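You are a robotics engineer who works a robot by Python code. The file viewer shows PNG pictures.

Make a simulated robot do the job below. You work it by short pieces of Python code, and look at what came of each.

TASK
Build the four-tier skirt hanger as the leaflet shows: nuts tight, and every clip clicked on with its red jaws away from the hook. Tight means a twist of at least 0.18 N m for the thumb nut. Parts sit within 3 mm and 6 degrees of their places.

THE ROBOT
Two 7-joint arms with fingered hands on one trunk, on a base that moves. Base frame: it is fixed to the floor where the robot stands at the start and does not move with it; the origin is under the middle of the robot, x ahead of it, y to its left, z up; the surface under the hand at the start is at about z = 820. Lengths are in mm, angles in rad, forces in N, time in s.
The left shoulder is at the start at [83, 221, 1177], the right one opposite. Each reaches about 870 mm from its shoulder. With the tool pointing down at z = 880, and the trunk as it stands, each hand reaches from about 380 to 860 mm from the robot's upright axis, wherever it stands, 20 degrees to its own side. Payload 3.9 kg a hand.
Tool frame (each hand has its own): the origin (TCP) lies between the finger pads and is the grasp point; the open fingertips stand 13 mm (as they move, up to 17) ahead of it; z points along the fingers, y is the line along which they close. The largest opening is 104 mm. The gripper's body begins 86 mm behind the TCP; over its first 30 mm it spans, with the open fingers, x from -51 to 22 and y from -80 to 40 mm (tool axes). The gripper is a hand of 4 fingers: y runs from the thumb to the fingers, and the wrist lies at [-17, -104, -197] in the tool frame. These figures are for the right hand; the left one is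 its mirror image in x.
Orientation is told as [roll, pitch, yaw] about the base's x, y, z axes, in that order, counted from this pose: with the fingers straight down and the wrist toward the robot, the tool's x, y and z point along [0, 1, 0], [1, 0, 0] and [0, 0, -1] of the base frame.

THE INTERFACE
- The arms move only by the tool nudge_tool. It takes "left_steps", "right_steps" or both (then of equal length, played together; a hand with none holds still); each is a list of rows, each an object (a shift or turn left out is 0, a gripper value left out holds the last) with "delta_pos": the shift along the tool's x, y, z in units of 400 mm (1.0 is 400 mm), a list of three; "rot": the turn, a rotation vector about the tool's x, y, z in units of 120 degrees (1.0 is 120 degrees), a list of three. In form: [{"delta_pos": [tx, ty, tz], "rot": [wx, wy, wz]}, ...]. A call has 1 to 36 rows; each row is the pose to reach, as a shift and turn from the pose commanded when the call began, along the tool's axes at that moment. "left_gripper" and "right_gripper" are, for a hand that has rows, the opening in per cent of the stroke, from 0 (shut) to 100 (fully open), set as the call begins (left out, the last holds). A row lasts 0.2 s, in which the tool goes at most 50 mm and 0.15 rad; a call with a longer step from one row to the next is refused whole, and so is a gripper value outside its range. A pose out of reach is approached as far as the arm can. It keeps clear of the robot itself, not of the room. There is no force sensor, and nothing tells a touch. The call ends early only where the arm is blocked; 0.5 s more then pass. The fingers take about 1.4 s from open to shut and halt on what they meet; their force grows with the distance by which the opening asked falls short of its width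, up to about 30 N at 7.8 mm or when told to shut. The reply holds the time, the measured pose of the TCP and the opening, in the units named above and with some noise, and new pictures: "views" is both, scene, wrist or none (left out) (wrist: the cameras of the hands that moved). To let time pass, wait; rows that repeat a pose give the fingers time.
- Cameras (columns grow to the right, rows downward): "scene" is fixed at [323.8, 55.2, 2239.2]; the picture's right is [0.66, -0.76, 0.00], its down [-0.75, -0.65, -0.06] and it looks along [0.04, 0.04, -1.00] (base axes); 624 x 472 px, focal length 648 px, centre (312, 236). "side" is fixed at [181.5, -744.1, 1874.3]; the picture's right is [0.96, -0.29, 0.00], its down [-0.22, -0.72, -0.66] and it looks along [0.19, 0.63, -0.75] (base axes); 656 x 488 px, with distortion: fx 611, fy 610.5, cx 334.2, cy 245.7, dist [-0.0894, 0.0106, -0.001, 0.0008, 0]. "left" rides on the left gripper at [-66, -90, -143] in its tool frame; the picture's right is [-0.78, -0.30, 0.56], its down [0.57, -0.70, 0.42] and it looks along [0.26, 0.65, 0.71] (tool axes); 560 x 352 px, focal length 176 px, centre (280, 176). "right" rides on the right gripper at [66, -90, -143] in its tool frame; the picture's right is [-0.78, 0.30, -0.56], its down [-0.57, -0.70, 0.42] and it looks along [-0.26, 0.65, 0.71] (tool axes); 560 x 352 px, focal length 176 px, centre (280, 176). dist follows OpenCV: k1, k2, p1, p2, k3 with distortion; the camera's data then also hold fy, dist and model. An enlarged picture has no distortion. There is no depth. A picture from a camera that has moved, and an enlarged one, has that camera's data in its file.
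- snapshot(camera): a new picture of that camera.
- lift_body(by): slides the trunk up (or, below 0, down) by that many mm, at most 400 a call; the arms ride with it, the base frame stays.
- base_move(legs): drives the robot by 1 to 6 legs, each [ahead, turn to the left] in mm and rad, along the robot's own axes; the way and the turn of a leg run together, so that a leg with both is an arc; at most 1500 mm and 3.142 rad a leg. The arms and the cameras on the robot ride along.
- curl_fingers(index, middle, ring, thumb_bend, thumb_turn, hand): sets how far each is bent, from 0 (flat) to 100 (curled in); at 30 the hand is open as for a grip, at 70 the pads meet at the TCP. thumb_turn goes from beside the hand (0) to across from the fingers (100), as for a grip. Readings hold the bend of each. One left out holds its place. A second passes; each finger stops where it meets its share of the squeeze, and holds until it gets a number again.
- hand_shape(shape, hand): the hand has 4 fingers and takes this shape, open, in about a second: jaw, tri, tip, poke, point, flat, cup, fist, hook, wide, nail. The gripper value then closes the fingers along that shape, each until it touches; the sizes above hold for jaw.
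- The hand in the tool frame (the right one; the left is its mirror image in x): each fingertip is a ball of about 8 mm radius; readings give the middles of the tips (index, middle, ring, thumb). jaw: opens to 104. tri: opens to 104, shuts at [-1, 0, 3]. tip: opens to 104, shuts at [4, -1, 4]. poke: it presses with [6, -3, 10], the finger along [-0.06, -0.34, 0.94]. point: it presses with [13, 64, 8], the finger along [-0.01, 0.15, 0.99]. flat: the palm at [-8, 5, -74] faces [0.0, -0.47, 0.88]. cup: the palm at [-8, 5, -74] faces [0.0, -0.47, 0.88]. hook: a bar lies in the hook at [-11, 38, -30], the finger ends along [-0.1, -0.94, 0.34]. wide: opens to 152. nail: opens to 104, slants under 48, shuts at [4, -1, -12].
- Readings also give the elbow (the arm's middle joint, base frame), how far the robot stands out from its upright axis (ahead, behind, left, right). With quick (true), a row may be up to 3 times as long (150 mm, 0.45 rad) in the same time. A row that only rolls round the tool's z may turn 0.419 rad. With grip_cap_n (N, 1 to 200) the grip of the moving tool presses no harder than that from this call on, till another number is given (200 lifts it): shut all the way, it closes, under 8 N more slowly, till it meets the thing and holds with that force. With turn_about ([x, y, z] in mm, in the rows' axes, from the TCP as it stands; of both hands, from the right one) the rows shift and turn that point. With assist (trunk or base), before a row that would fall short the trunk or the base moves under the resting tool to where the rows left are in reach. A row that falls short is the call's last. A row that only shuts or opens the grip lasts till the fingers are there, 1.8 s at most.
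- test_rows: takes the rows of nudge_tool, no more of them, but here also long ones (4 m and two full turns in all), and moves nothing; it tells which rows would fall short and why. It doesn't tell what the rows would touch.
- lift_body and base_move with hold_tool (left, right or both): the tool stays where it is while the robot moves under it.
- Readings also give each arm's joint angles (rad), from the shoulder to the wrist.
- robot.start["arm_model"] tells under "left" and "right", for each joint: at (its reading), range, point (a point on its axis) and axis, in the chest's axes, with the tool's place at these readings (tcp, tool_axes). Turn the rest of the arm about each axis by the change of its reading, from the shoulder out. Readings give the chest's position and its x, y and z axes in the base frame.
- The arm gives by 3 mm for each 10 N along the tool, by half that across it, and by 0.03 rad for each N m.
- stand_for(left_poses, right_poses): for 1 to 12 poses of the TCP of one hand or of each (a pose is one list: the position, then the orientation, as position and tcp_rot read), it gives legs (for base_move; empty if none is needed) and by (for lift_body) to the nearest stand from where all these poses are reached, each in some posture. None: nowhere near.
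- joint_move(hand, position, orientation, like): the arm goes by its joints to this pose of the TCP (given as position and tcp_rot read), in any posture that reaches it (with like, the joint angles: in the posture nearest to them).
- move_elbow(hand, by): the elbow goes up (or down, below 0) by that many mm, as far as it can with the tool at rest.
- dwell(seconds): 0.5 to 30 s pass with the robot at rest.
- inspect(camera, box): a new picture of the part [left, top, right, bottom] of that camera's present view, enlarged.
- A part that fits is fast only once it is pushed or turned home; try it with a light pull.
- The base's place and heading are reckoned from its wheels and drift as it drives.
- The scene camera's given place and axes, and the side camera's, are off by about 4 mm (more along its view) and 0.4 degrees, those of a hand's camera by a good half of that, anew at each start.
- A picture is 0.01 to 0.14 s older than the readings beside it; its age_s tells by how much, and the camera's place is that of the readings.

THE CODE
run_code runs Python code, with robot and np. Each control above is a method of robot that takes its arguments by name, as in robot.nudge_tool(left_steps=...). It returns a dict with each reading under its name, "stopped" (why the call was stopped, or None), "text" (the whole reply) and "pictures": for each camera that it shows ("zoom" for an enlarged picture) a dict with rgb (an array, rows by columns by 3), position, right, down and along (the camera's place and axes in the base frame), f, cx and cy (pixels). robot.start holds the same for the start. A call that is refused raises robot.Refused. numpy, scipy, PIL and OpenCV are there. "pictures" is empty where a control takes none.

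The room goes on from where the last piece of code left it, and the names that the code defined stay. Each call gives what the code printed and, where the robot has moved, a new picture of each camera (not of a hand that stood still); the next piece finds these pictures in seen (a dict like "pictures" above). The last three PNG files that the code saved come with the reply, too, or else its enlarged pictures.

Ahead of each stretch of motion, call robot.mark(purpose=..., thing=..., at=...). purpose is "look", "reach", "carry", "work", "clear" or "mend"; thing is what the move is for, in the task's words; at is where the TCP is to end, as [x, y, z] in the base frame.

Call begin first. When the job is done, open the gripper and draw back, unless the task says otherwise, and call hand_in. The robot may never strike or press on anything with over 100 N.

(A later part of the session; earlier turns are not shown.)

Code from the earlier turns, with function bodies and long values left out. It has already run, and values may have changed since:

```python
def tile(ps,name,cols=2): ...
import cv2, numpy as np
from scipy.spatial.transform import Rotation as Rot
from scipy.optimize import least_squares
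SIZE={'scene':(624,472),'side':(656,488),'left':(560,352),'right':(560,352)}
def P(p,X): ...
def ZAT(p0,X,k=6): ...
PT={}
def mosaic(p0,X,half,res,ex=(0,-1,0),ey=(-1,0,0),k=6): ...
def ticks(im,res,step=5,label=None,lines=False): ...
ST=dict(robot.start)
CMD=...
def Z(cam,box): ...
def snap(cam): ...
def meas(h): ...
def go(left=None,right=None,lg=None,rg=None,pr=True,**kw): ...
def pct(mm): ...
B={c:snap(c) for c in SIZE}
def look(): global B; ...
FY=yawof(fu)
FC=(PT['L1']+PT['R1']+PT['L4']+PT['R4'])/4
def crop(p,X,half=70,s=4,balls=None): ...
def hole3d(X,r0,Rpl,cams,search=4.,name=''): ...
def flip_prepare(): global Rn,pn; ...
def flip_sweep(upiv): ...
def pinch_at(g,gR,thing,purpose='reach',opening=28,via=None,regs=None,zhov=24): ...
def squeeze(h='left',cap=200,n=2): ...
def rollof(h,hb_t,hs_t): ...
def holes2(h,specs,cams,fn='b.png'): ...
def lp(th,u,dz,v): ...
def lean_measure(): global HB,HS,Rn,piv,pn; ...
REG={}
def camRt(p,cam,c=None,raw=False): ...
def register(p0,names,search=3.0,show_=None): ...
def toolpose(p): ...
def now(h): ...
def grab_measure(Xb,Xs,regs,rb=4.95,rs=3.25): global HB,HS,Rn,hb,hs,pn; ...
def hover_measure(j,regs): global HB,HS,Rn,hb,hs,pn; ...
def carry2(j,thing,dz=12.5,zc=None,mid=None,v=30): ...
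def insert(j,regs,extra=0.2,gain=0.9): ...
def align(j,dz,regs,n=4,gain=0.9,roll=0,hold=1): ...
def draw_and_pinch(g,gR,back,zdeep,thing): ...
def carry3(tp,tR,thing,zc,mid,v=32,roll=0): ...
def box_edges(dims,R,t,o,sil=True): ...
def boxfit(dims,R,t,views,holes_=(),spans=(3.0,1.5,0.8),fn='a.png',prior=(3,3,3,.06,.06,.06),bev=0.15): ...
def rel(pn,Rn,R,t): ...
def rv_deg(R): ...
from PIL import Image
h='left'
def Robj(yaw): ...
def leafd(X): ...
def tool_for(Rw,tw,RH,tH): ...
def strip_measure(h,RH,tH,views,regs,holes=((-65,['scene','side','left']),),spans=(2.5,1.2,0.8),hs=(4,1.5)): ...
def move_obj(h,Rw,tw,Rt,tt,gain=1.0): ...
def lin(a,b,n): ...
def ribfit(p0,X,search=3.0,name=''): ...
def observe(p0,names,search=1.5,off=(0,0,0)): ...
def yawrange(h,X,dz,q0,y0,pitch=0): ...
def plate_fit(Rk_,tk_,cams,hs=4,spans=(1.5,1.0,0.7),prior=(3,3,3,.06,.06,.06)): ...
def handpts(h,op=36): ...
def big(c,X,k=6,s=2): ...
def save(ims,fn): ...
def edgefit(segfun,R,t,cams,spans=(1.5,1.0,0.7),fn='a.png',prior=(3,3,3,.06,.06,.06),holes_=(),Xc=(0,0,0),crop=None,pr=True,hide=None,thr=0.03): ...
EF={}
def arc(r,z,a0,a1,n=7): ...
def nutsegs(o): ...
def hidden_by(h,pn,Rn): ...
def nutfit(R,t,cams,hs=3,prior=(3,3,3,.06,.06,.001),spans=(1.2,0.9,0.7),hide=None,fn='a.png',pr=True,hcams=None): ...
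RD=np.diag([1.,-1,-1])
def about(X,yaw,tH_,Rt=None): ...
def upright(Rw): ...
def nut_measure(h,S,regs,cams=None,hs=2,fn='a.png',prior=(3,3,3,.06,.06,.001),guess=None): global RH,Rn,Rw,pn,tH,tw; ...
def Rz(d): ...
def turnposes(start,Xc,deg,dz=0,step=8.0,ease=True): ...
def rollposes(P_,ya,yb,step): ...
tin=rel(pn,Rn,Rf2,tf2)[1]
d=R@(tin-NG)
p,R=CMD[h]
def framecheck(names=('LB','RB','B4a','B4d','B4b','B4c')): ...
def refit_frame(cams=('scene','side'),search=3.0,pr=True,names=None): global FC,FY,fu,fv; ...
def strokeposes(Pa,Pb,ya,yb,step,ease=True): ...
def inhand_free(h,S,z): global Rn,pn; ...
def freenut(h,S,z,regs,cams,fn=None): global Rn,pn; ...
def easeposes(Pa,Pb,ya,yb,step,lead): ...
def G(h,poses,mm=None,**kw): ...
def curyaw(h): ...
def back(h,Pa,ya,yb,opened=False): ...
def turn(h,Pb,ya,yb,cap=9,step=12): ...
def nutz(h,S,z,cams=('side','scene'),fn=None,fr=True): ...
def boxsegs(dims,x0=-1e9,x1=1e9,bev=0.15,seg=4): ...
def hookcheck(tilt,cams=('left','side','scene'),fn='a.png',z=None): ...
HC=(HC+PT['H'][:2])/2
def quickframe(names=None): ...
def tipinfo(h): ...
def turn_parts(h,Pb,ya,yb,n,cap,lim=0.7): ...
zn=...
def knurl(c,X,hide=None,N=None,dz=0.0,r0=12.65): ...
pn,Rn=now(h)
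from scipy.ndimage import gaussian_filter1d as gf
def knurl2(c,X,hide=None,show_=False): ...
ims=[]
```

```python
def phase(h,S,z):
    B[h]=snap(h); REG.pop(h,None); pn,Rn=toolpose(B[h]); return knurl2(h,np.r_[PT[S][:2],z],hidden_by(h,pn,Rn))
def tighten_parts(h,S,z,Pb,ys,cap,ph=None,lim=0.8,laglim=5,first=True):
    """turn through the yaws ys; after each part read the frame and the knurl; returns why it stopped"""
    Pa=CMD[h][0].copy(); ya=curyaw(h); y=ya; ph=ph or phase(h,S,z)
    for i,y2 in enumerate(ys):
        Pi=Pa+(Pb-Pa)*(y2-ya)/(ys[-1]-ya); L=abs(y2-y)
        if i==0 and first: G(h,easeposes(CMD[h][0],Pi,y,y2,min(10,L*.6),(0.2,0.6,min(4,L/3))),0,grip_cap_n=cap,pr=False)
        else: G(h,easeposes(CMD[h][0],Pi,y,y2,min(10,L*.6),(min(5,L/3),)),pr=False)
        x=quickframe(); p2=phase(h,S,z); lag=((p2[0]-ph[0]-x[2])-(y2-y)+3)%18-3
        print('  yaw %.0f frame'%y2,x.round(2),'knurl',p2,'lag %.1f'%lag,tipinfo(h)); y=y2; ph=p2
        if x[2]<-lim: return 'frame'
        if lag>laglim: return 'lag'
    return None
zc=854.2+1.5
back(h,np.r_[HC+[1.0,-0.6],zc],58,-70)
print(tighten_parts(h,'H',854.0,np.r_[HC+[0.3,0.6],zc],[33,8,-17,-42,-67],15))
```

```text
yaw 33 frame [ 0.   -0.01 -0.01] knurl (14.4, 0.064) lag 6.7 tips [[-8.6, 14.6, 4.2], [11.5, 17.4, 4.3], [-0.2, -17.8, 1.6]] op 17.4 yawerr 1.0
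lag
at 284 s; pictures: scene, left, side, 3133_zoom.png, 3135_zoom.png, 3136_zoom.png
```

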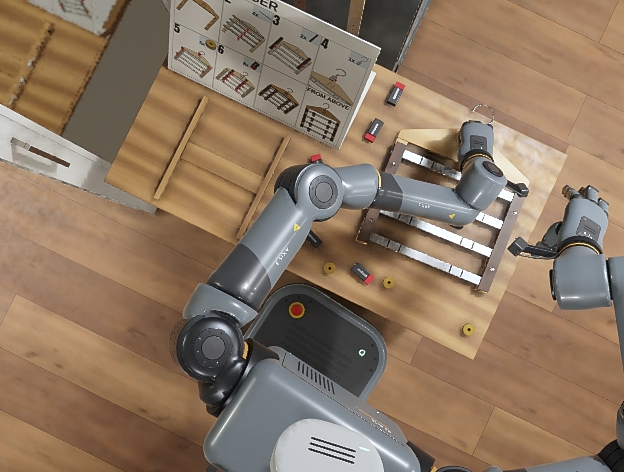

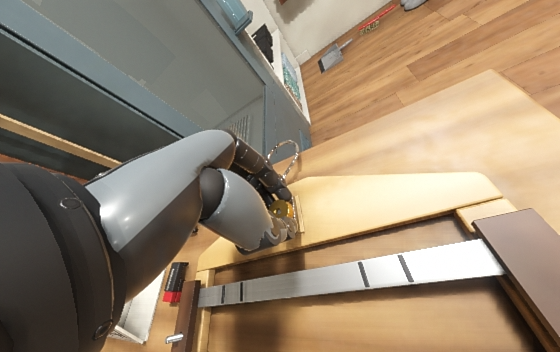

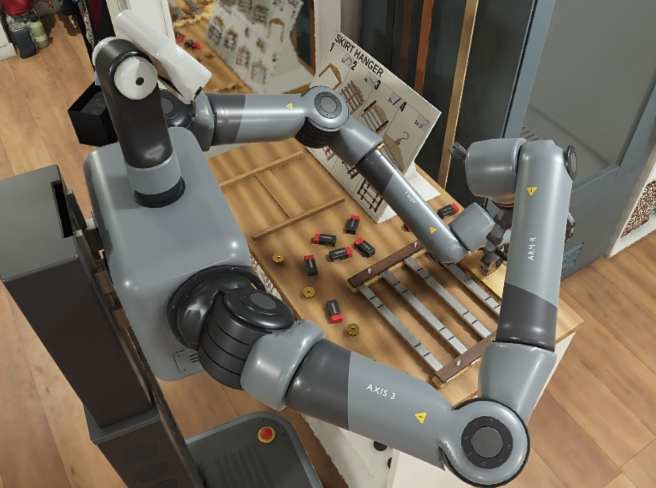

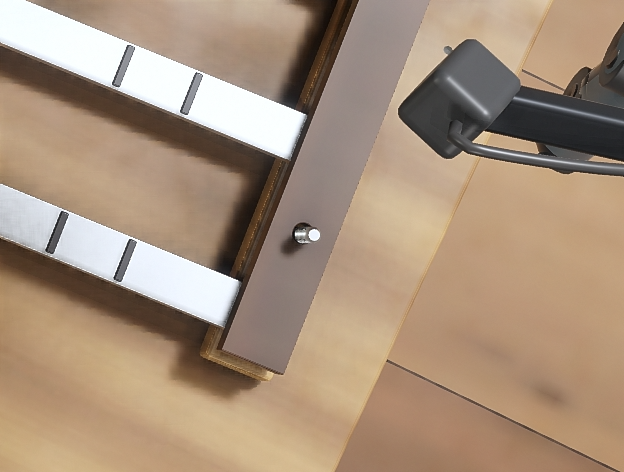

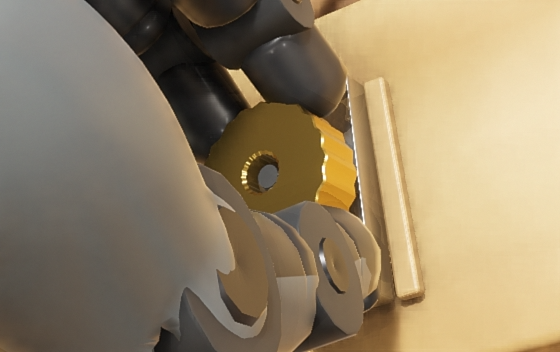

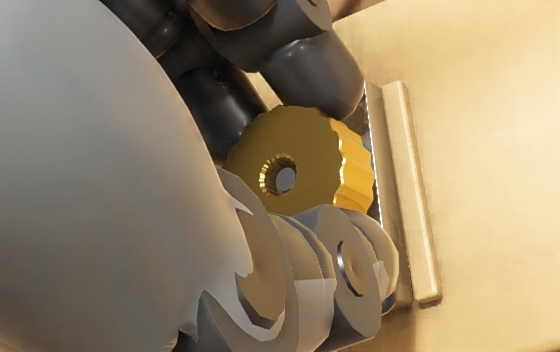

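```python
print(tighten_parts(h,'H',854.0,CMD[h][0]+[-0.1,0.1,0],[24,15],15,first=False,laglim=20))
```

```text
yaw 24 frame [-0.01  0.14  0.02] knurl (5.3, 0.052) lag -0.2 tips [[-8.6, 14.6, 4.2], [11.5, 17.4, 4.3], [-0.2, -17.8, 1.6]] op 17.4 yawerr 4.1
  yaw 15 frame [0.85 0.75 0.11] knurl (14.1, 0.067) lag -0.3 tips [[-8.6, 14.6, 4.2], [11.5, 17.4, 4.3], [-0.2, -17.8, 1.6]] op 17.5 yawerr 0.2
None
at 286 s; pictures: scene, left, side, 3187_zoom.png, 3189_zoom.png, 3190_zoom.png
```

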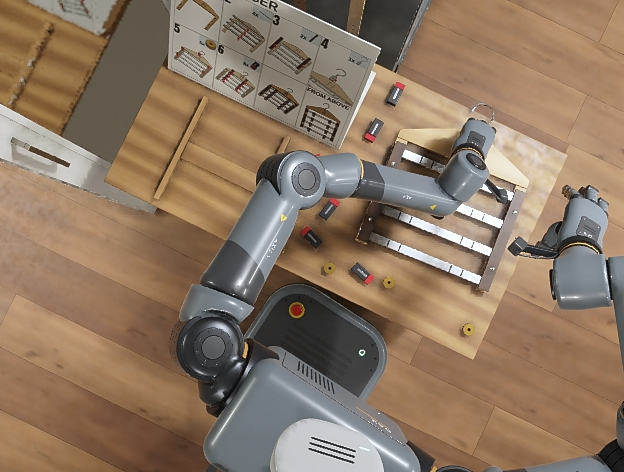

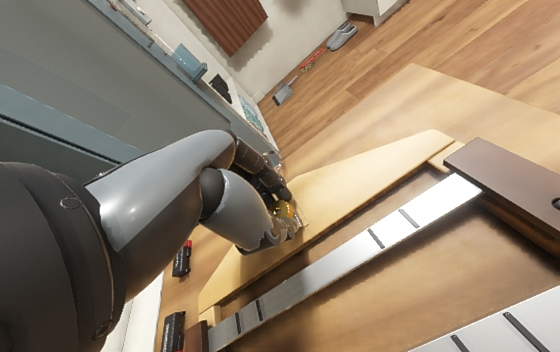

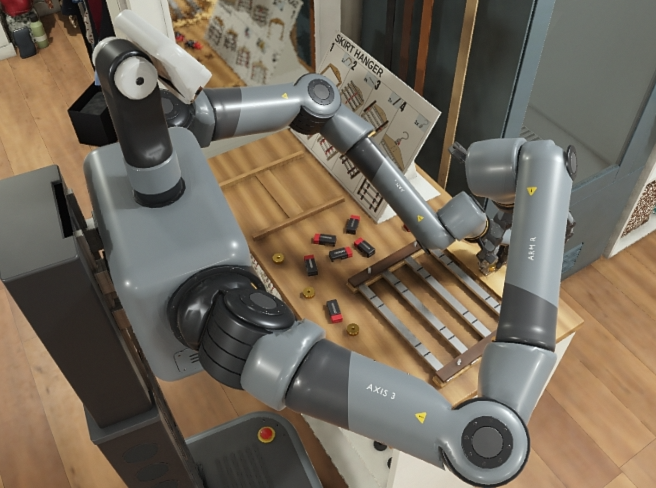

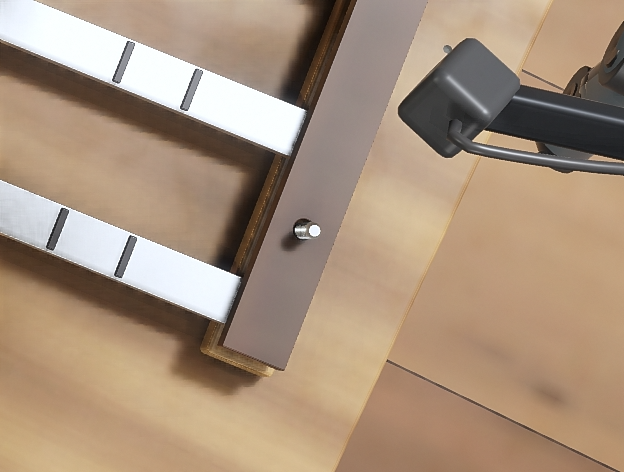

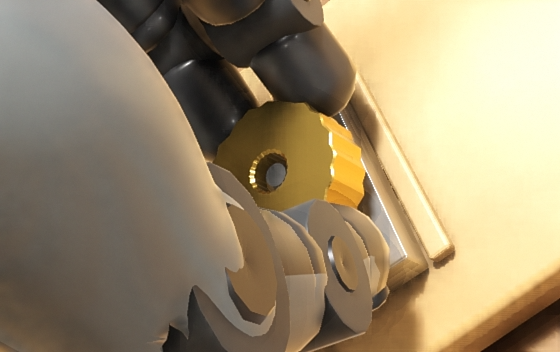

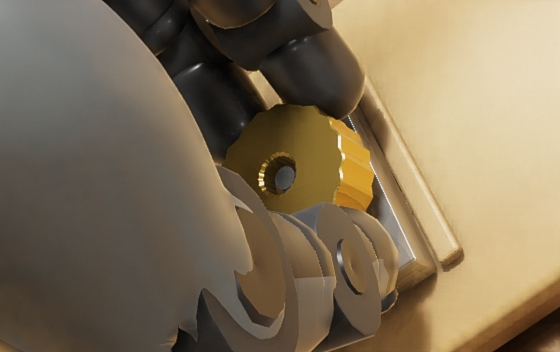

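```python
why=tighten_parts(h,'H',854.0,np.r_[HC+[0.3,0.6],zc],[-12,-39,-66],15,first=False,laglim=3); print(why)
if why is None:
    zn,x=nutz(h,'H',853.8,fn='b.png')
    back(h,np.r_[HC+[1.0,-0.6],zc-0.3],58,-66)
    why=tighten_parts(h,'H',853.7,np.r_[HC+[0.3,0.6],zc-0.3],[42],15,laglim=20)
    if why is None: why=tighten_parts(h,'H',853.7,np.r_[HC+[0.3,0.6],zc-0.3],[15,-12,-39,-66],15,first=False,laglim=3)
    print(why)
zn,x=nutz(h,'H',853.8,fn='b.png')
```

```text
yaw -12 frame [ 1.57 -0.08 -0.39] knurl (6.0, 0.078) lag 1.3 tips [[-8.1, 14.2, 4.5], [11.1, 17.9, 4.0], [-0.2, -17.8, 1.6]] op 17.5 yawerr 1.4
  yaw -39 frame [ 1.36  0.43 -0.28] knurl (15.6, 0.059) lag 0.9 tips [[-8.1, 14.2, 4.5], [11.1, 17.9, 4.0], [-0.2, -17.8, 1.6]] op 17.5 yawerr 1.7
  yaw -66 frame [ 0.87 -0.4  -0.42] knurl (7.3, 0.073) lag 1.1 tips [[-8.1, 14.2, 4.5], [11.1, 17.9, 4.0], [-0.2, -17.8, 1.6]] op 17.5 yawerr 0.9
None
t=290 z 853.79 [27, 16] frame [-0.02  0.02  0.  ] tips [[-8.1, 14.2, 4.5], [11.1, 17.9, 4.0], [-0.2, -17.8, 1.6]] op 17.5 yaw err 0.9 mrad m-c [-1.9 -0.1 -0.5]
  yaw 42 frame [-0.13 -0.14 -0.08] knurl (6.8, 0.05) lag -2.1 tips [[-9.1, 20.9, 4.0], [11.5, 15.0, 4.0], [-0.1, -16.0, 3.5]] op 17.9 yawerr -4.0
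  yaw 15 frame [-0.4  -1.81 -0.56] knurl (5.5, 0.074) lag 8.3 tips [[-9.1, 20.9, 4.0], [10.9, 12.6, 3.0], [-0.6, -15.7, 2.0]] op 18.2 yawerr -0.8
lag
t=296 z 853.87 [27, 0] frame [-0.03  0.    0.  ] tips [[-9.1, 20.9, 4.0], [10.9, 12.6, 3.0], [-0.6, -15.7, 2.0]] op 18.2 yaw err -0.8 mrad m-c [ 0.4  1.6 -1.8]
at 296 s; pictures: scene, side, b.png
```

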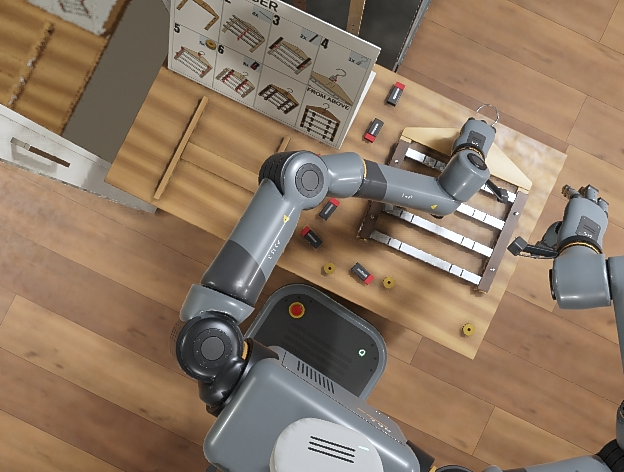

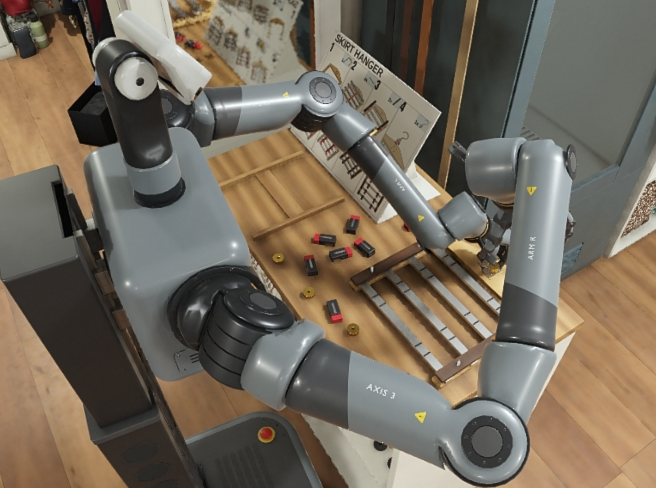

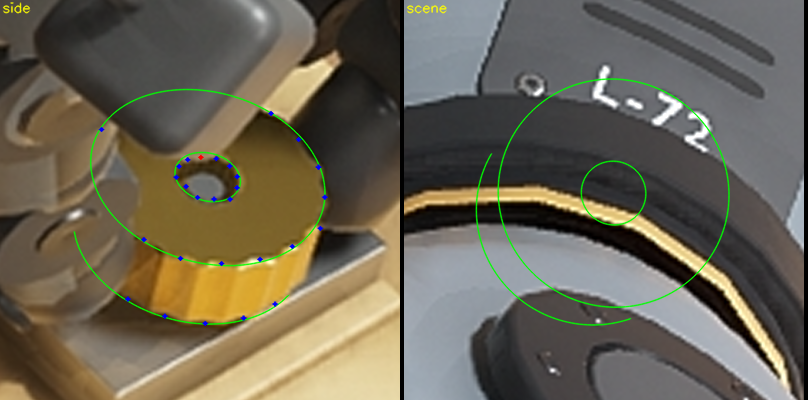

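```python
ph=phase(h,'H',853.8); print(ph)
go(left=[CMD[h]]*2,lg=0,grip_cap_n=200,pr=False); x=quickframe(); print(x.round(2),phase(h,'H',853.8),tipinfo(h))
y=curyaw(h)
print(tighten_parts(h,'H',853.8,CMD[h][0],[y-9,y-18,y-27],200,first=False,laglim=20,lim=2.5))
```

```text
(5.6, 0.079)
[-0.13 -0.2  -0.12] (5.0, 0.06) tips [[-9.1, 20.9, 4.0], [10.6, 11.5, 3.6], [0.7, -13.3, 1.4]] op 15.4 yawerr 1.2
  yaw 6 frame [ 0.15 -0.43 -0.53] knurl (14.7, 0.088) lag 1.6 tips [[-9.1, 20.9, 4.0], [10.6, 11.5, 3.6], [0.8, -12.9, 2.4]] op 14.6 yawerr 0.3
  yaw -3 frame [-0.91  0.14 -0.12] knurl (9.4, 0.081) lag 3.8 tips [[-9.1, 20.9, 4.0], [11.6, 10.1, 2.7], [-1.1, -13.1, 2.3]] op 14.4 yawerr 4.4
  yaw -12 frame [-1.34  0.29 -0.54] knurl (1.1, 0.073) lag 1.2 tips [[-9.1, 20.9, 4.0], [11.6, 10.1, 2.7], [-1.1, -13.1, 2.3]] op 14.5 yawerr 4.4
None
at 301 s; pictures: scene, left, side, 3524_zoom.png, 3526_zoom.png, 3527_zoom.png
```

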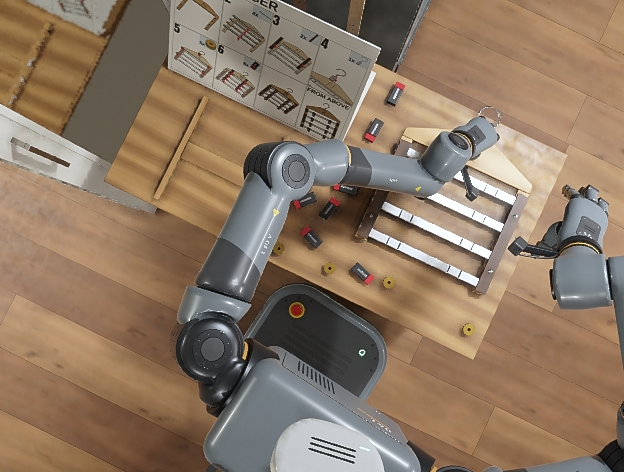

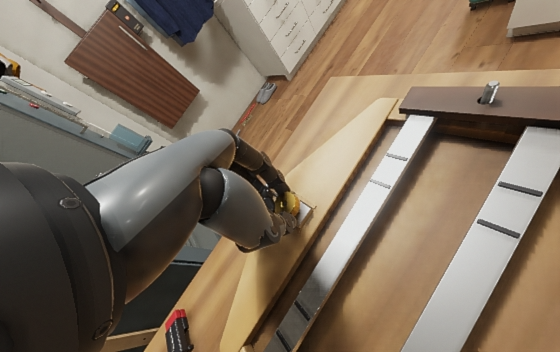

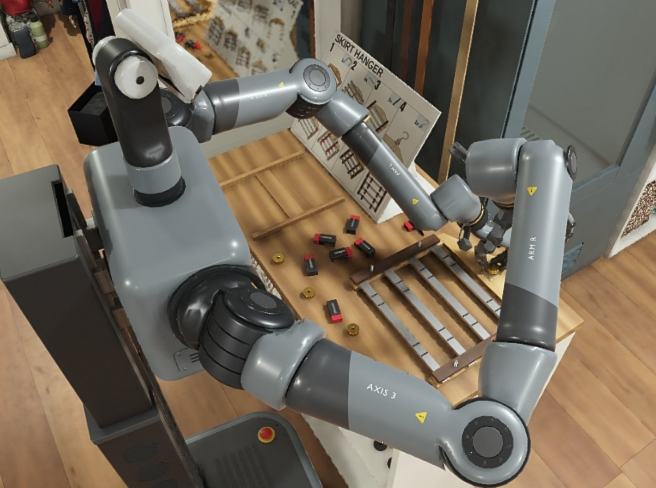

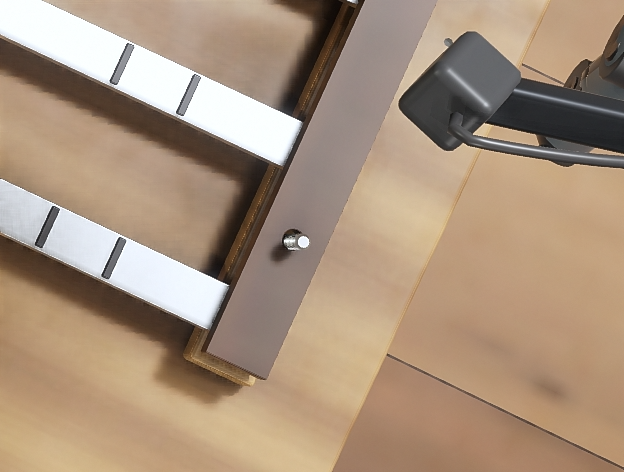

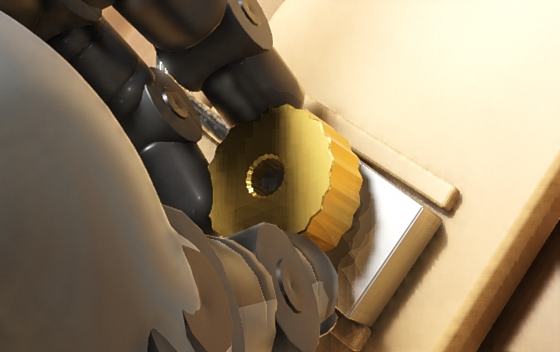

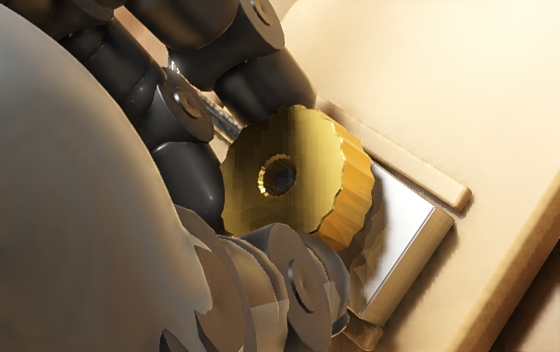

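```python
HC=PT['H'][:2].copy(); zc=853.8+1.3
back(h,np.r_[HC+[1.0,-0.6],zc],40,curyaw(h))
x=quickframe(); tin=inhand_free(h,'H',853.8); print(x.round(2),'in hand',tin)
p,R=CMD[h]; d=R@(tin-[0.8,0.8,tin[2]]); ph=phase(h,'H',853.8); print(ph)
go(left=[(p+0.7*d,R)]*3,lg=0,grip_cap_n=200,pr=False); x=quickframe(); print(x.round(2),phase(h,'H',853.8),tipinfo(h))
print(tighten_parts(h,'H',853.8,CMD[h][0],[28,16,4,-8],200,first=False,laglim=8,lim=2.5))
```

```text
Traceback (most recent call last):
  File "code150", line 2, in <module>
    back(h,np.r_[HC+[1.0,-0.6],zc],40,curyaw(h))
    ~~~~^^^^^^^^^^^^^^^^^^^^^^^^^^^^^^^^^^^^^^^^
  File "code140", line 9, in back
    def back(h,Pa,ya,yb,opened=False): G(h,easeposes(CMD[h][0],Pa,yb,ya,17,(6,) if opened else (0.7,4)),34,pr=False)
                                       ~^^^^^^^^^^^^^^^^^^^^^^^^^^^^^^^^^^^^^^^^^^^^^^^^^^^^^^^^^^^^^^^^^^^^^^^^^^^^
  File "code140", line 7, in G
    return go(**a,**kw)
Refused: row 3 steps farther than a row can; nothing moved
at 301 s; pictures: scene, side
```

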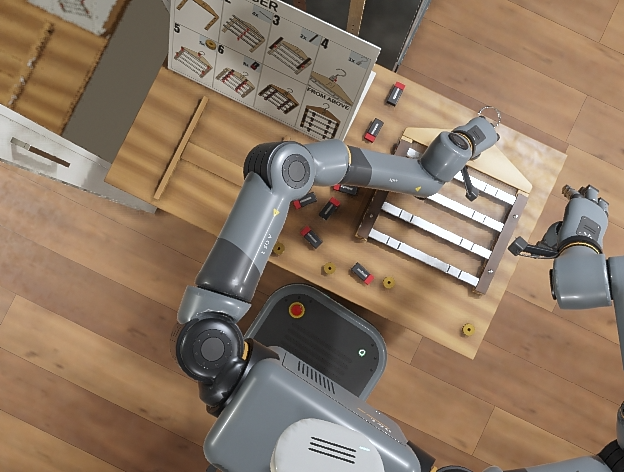

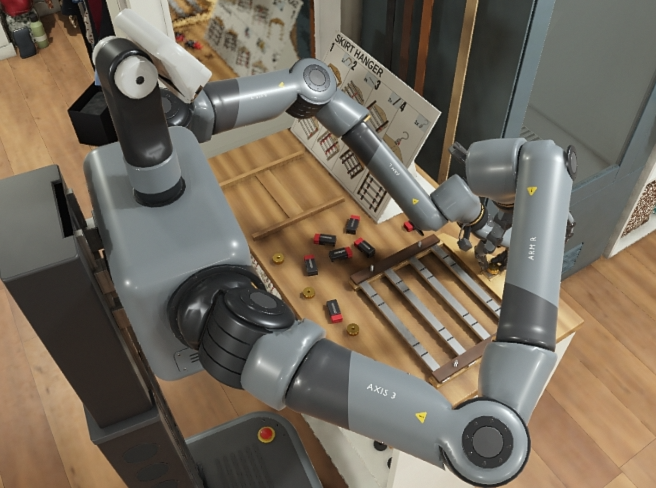

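```python
def back(h,Pa,ya,yb,opened=False,firm=False):
    P0=CMD[h][0].copy(); lead=(5,) if opened else ((0.2,0.5,1.5,7) if firm else (0.7,4))
    ps=easeposes(P0,Pa,yb,ya,17,lead); n=len(ps); d=Pa-P0; L=np.linalg.norm(d); nf=n-len(lead)
    fast=min(1,0.5*nf/max(L,1e-6)); fr=[0]*(len(lead)-1)+[1-fast]+list(1-fast+fast*np.arange(1,nf+1)/nf)
    if firm: fr[2]=(1-fast)*0.5
    G(h,[(P0+d*f,R) for f,(p,R) in zip(fr,ps)],34,pr=False)
print(CMD[h][0],HC)
back(h,np.r_[HC+[1.0,-0.6],zc],40,curyaw(h),firm=True)
x=quickframe(); tin=inhand_free(h,'H',853.8); print(x.round(2),'in hand',tin)
p,R=CMD[h]; d=R@(tin-[0.8,0.8,tin[2]]); ph=phase(h,'H',853.8); print(ph)
go(left=[(p+0.7*d,R)]*3,lg=0,grip_cap_n=200,pr=False); x=quickframe(); print(x.round(2),phase(h,'H',853.8),tipinfo(h))
print(tighten_parts(h,'H',853.8,CMD[h][0],[28,16,4,-8],200,first=False,laglim=8,lim=2.5))
```

```text
[752.14 -28.65 855.4 ] [754.45 -36.05]
[-0.65 -0.13 -0.3 ] in hand [ 0.11 -0.66 -0.42]
(2.3, 0.072)
[-0.01 -0.01 -0.01] (3.1, 0.068) tips [[-7.4, 17.3, 4.4], [10.7, 17.0, 4.1], [0.2, -20.3, 2.4]] op 20.6 yawerr -1.1
  yaw 28 frame [ 0.31  0.2  -0.18] knurl (2.3, 0.047) lag 11.4 tips [[-8.0, 14.4, 4.1], [11.4, 13.2, 3.0], [-2.0, -14.8, 2.7]] op 13.1 yawerr 6.3
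lag
at 305 s; pictures: scene, left, side, 3608_zoom.png, 3610_zoom.png, 3611_zoom.png
```

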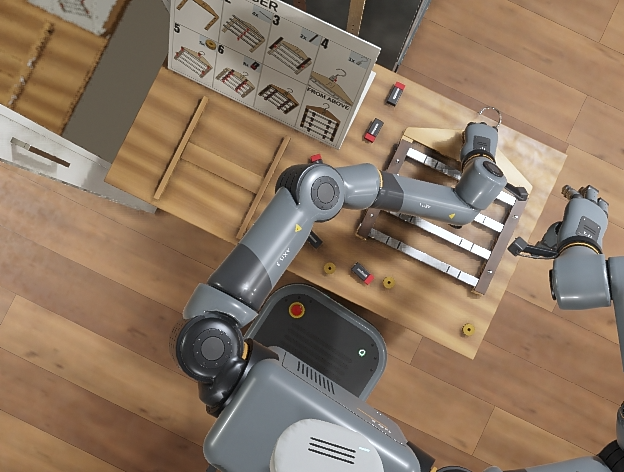

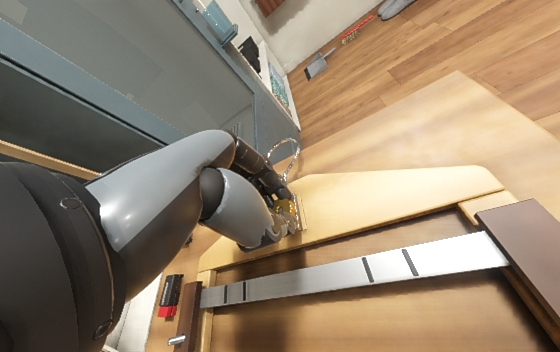

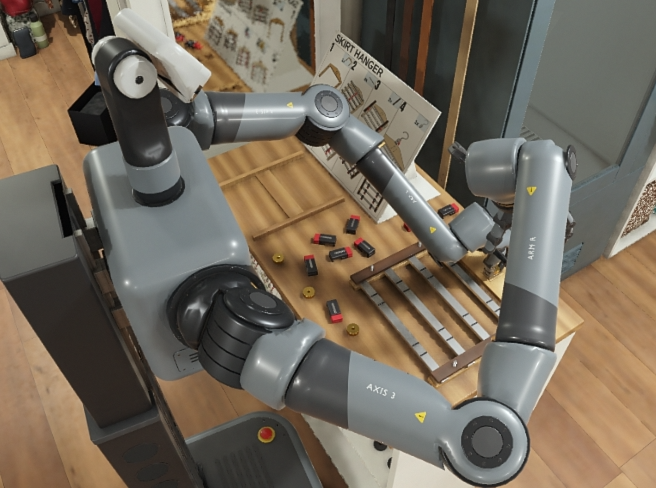

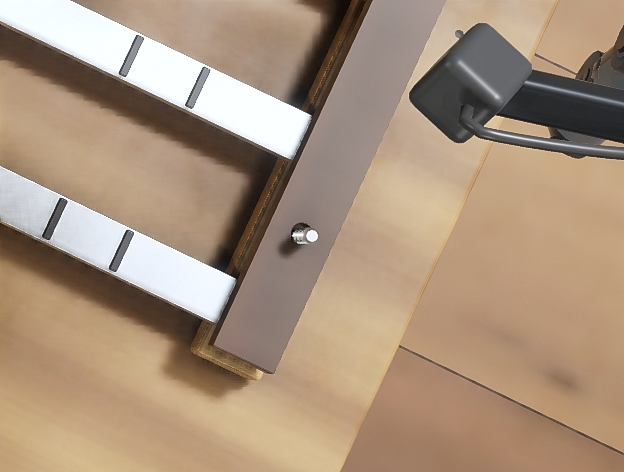

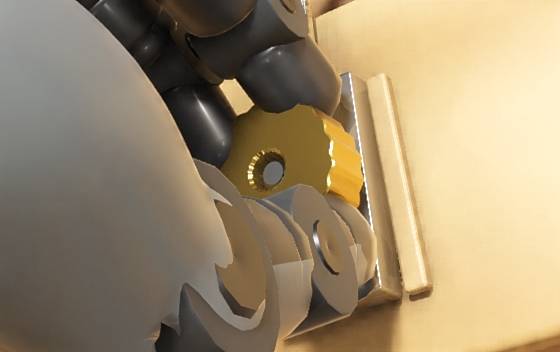

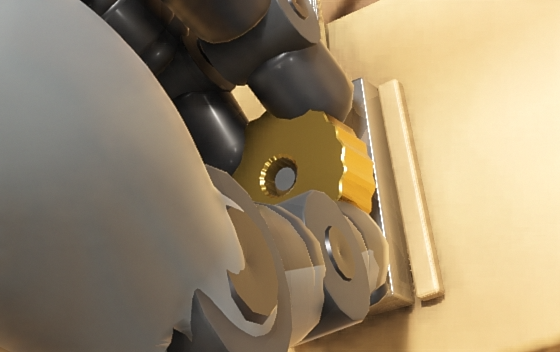

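```python
print(tighten_parts(h,'H',853.8,CMD[h][0]+[-0.5,0.6,0],[16,4,-8],200,first=False,laglim=9,lim=2.5))
```

```text
yaw 16 frame [ 0.62  0.28 -0.36] knurl (10.0, 0.075) lag 2.1 tips [[-8.0, 14.4, 4.1], [11.4, 13.2, 3.0], [-2.2, -14.5, 2.4]] op 13.2 yawerr 6.7
  yaw 4 frame [-0.28  1.65 -0.65] knurl (0.2, 0.06) lag 2.8 tips [[-7.9, 16.3, 3.2], [11.4, 13.2, 3.0], [-2.2, -14.5, 2.4]] op 14.1 yawerr 5.2
  yaw -8 frame [-0.48  1.2  -0.61] knurl (8.8, 0.062) lag 3.2 tips [[-7.9, 16.3, 3.2], [11.4, 13.1, 1.8], [-0.2, -14.4, 2.1]] op 13.6 yawerr 14.6
None
at 309 s; pictures: scene, left, side, 3687_zoom.png, 3689_zoom.png, 3690_zoom.png
```

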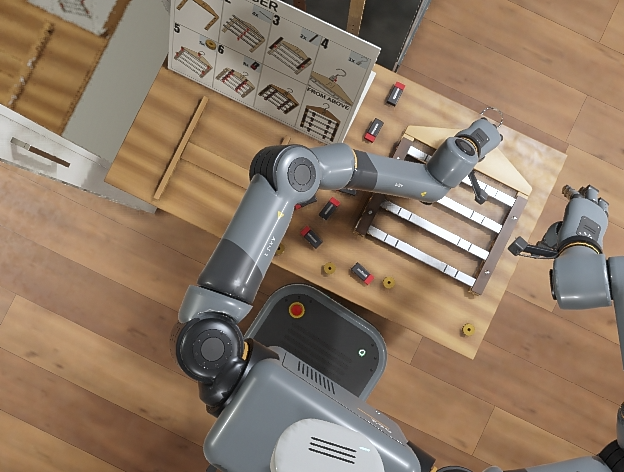

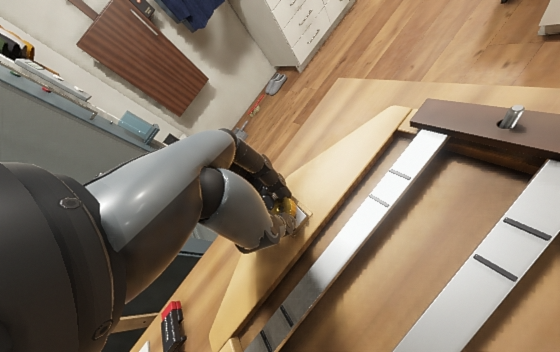

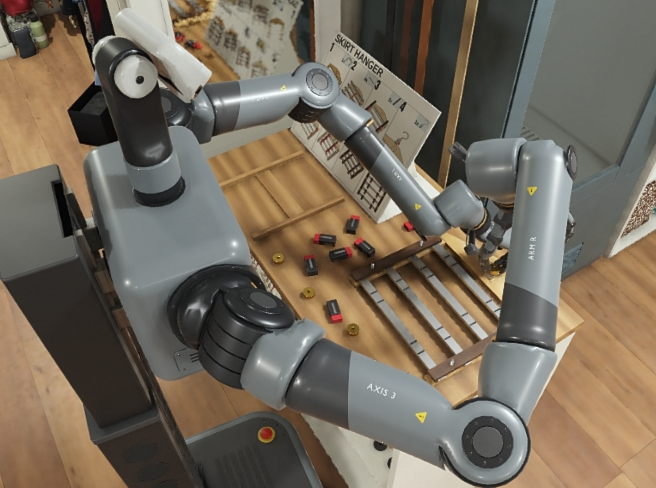

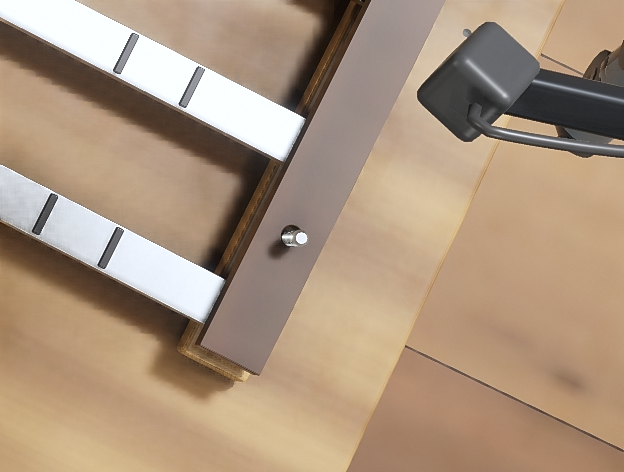

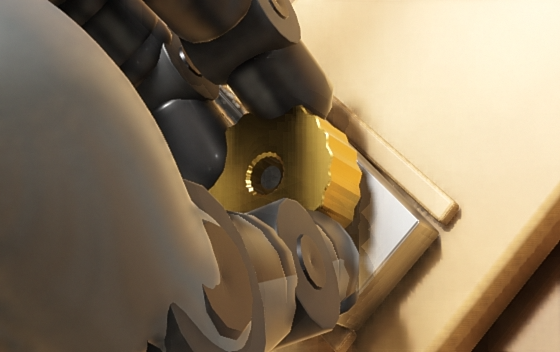

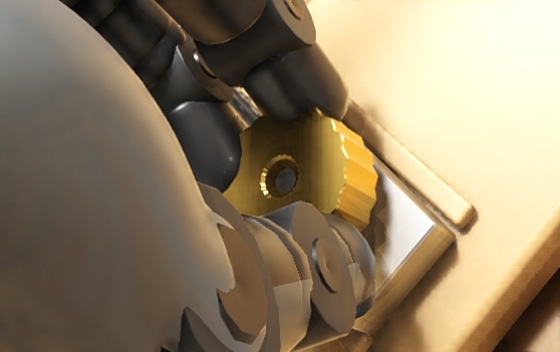

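```python
print(tighten_parts(h,'H',853.8,CMD[h][0]+[-0.3,0.4,0],[-20,-32],200,first=False,laglim=9,lim=2.5))
def farviews(h):
    W,H=SIZE[h]; s=1 if h=='left' else -1; out=[]
    for (u,v) in((60,40),(170,40),(280,40),(390,40),(500,40),(170,100)):
        u=u if h=='left' else W-u
        out.append(Z(h,[u-W/12,v-H/12,u+W/12,v+H/12]))
    return out
def camturn(h,A,B_):
    """turn of the hand between two sets of far views (world axes, mrad), by picture shift alone"""
    D0=[];D1=[]
    for a,b in zip(A,B_):
        g0,g1=[cv2.cvtColor(np.asarray(p['rgb']).astype(np.uint8),cv2.COLOR_RGB2GRAY) for p in(a,b)]
        c=cv2.goodFeaturesToTrack(cv2.GaussianBlur(g0,(0,0),1.2),40,0.05,12)
        if c is None: continue
        n,st,er=cv2.calcOpticalFlowPyrLK(g0,g1,c,None,winSize=(31,31),maxLevel=3)
        M=np.array([a['right'],a['down'],a['along']],float).T
        for (u,v),(u2,v2),s_ in zip(c[:,0],n[:,0],st[:,0]):
            if s_:
                d0=M@[(u-a['cx'])/a['f'],(v-a['cy'])/a['f'],1]; d1=M@[(u2-a['cx'])/a['f'],(v2-a['cy'])/a['f'],1]; D0.append(d0/np.linalg.norm(d0)); D1.append(d1/np.linalg.norm(d1))
    D0,D1=np.array(D0),np.array(D1)
    s=least_squares(lambda x:((D1+np.cross(x/1000,D1))-D0).ravel()*1000/.3,np.zeros(3),loss='cauchy'); return s.x,len(D0),float(np.median(np.abs(s.fun))*.3)
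A_=farviews(h); a_info=tipinfo(h); pA=meas(h)
go(left=[CMD[h]]*2,lg=pct(34),pr=False)
B_=farviews(h); print('spring-back',camturn(h,A_,B_),a_info,'->',tipinfo(h),meas(h)[0]-pA[0])
x=quickframe(); print(x.round(2),phase(h,'H',853.8))
tile([np.asarray(p['rgb']).astype(np.uint8) for p in A_],'a.png',3)
```

```text
yaw -20 frame [-0.99  1.94 -1.19] knurl (0.3, 0.071) lag 4.7 tips [[-7.9, 16.3, 3.2], [10.7, 11.9, 1.6], [-0.2, -14.4, 2.1]] op 13.5 yawerr 10.1
  yaw -32 frame [ 3.34  2.29 -0.24] knurl (13.9, 0.025) lag 7.8 tips [[-6.3, 6.9, 2.9], [10.7, 5.9, 3.3], [0.6, 0.2, 1.4]] op 0.0 yawerr -2.5
None
spring-back (array([-0.81,  1.34, -1.19]), 165, 0.10249023020347803) tips [[-6.3, 6.9, 2.9], [10.7, 5.9, 3.3], [0.6, 0.2, 1.4]] op 0.0 yawerr -2.5 -> tips [[-9.0, 24.7, 4.5], [11.0, 24.7, 3.9], [-0.1, -31.2, 2.9]] op 36.6 yawerr -2.5 [-0.1 -2.5 -0.4]
[-2.96 -2.45  0.36] (4.5, 0.035)
at 314 s; pictures: scene, left, side, a.png
```

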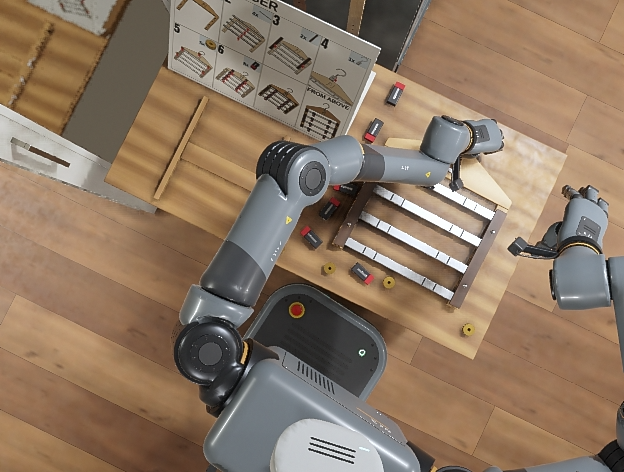

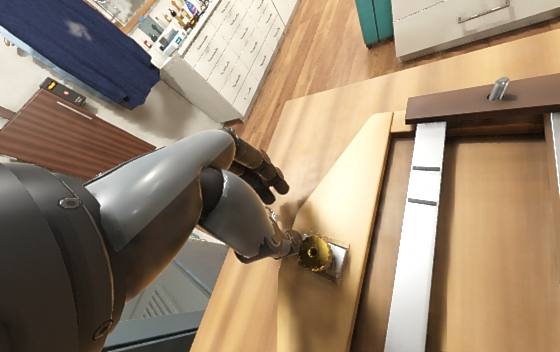

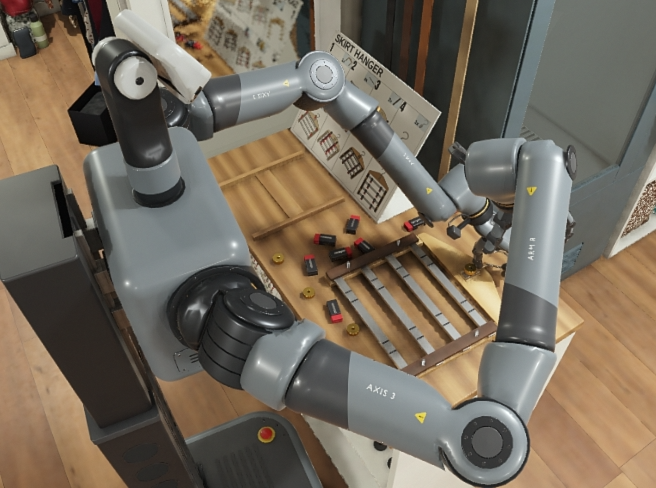

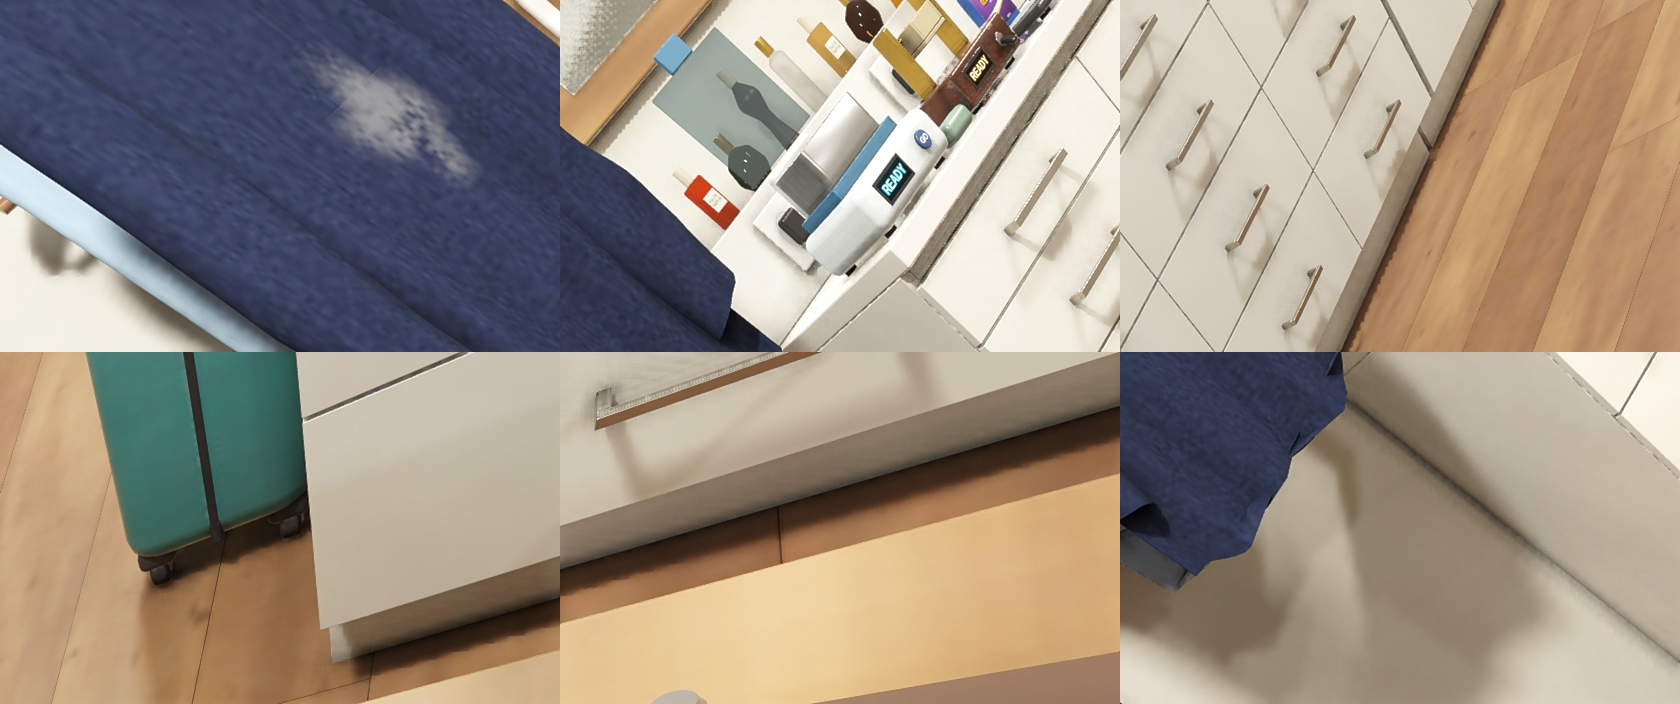

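```python
look()
Image.fromarray(ticks(mosaic(B['scene'],[590,0,838],(300,270),0.45),0.45,50)).save('a.png')
Image.fromarray(mosaic(B['side'],[590,0,838],(300,270),0.6)).save('b.png')
print(FC,FY)
```

```text
[599.74 -74.85 832.77] 12.70562309986042
at 314 s; pictures: a.png, b.png
```

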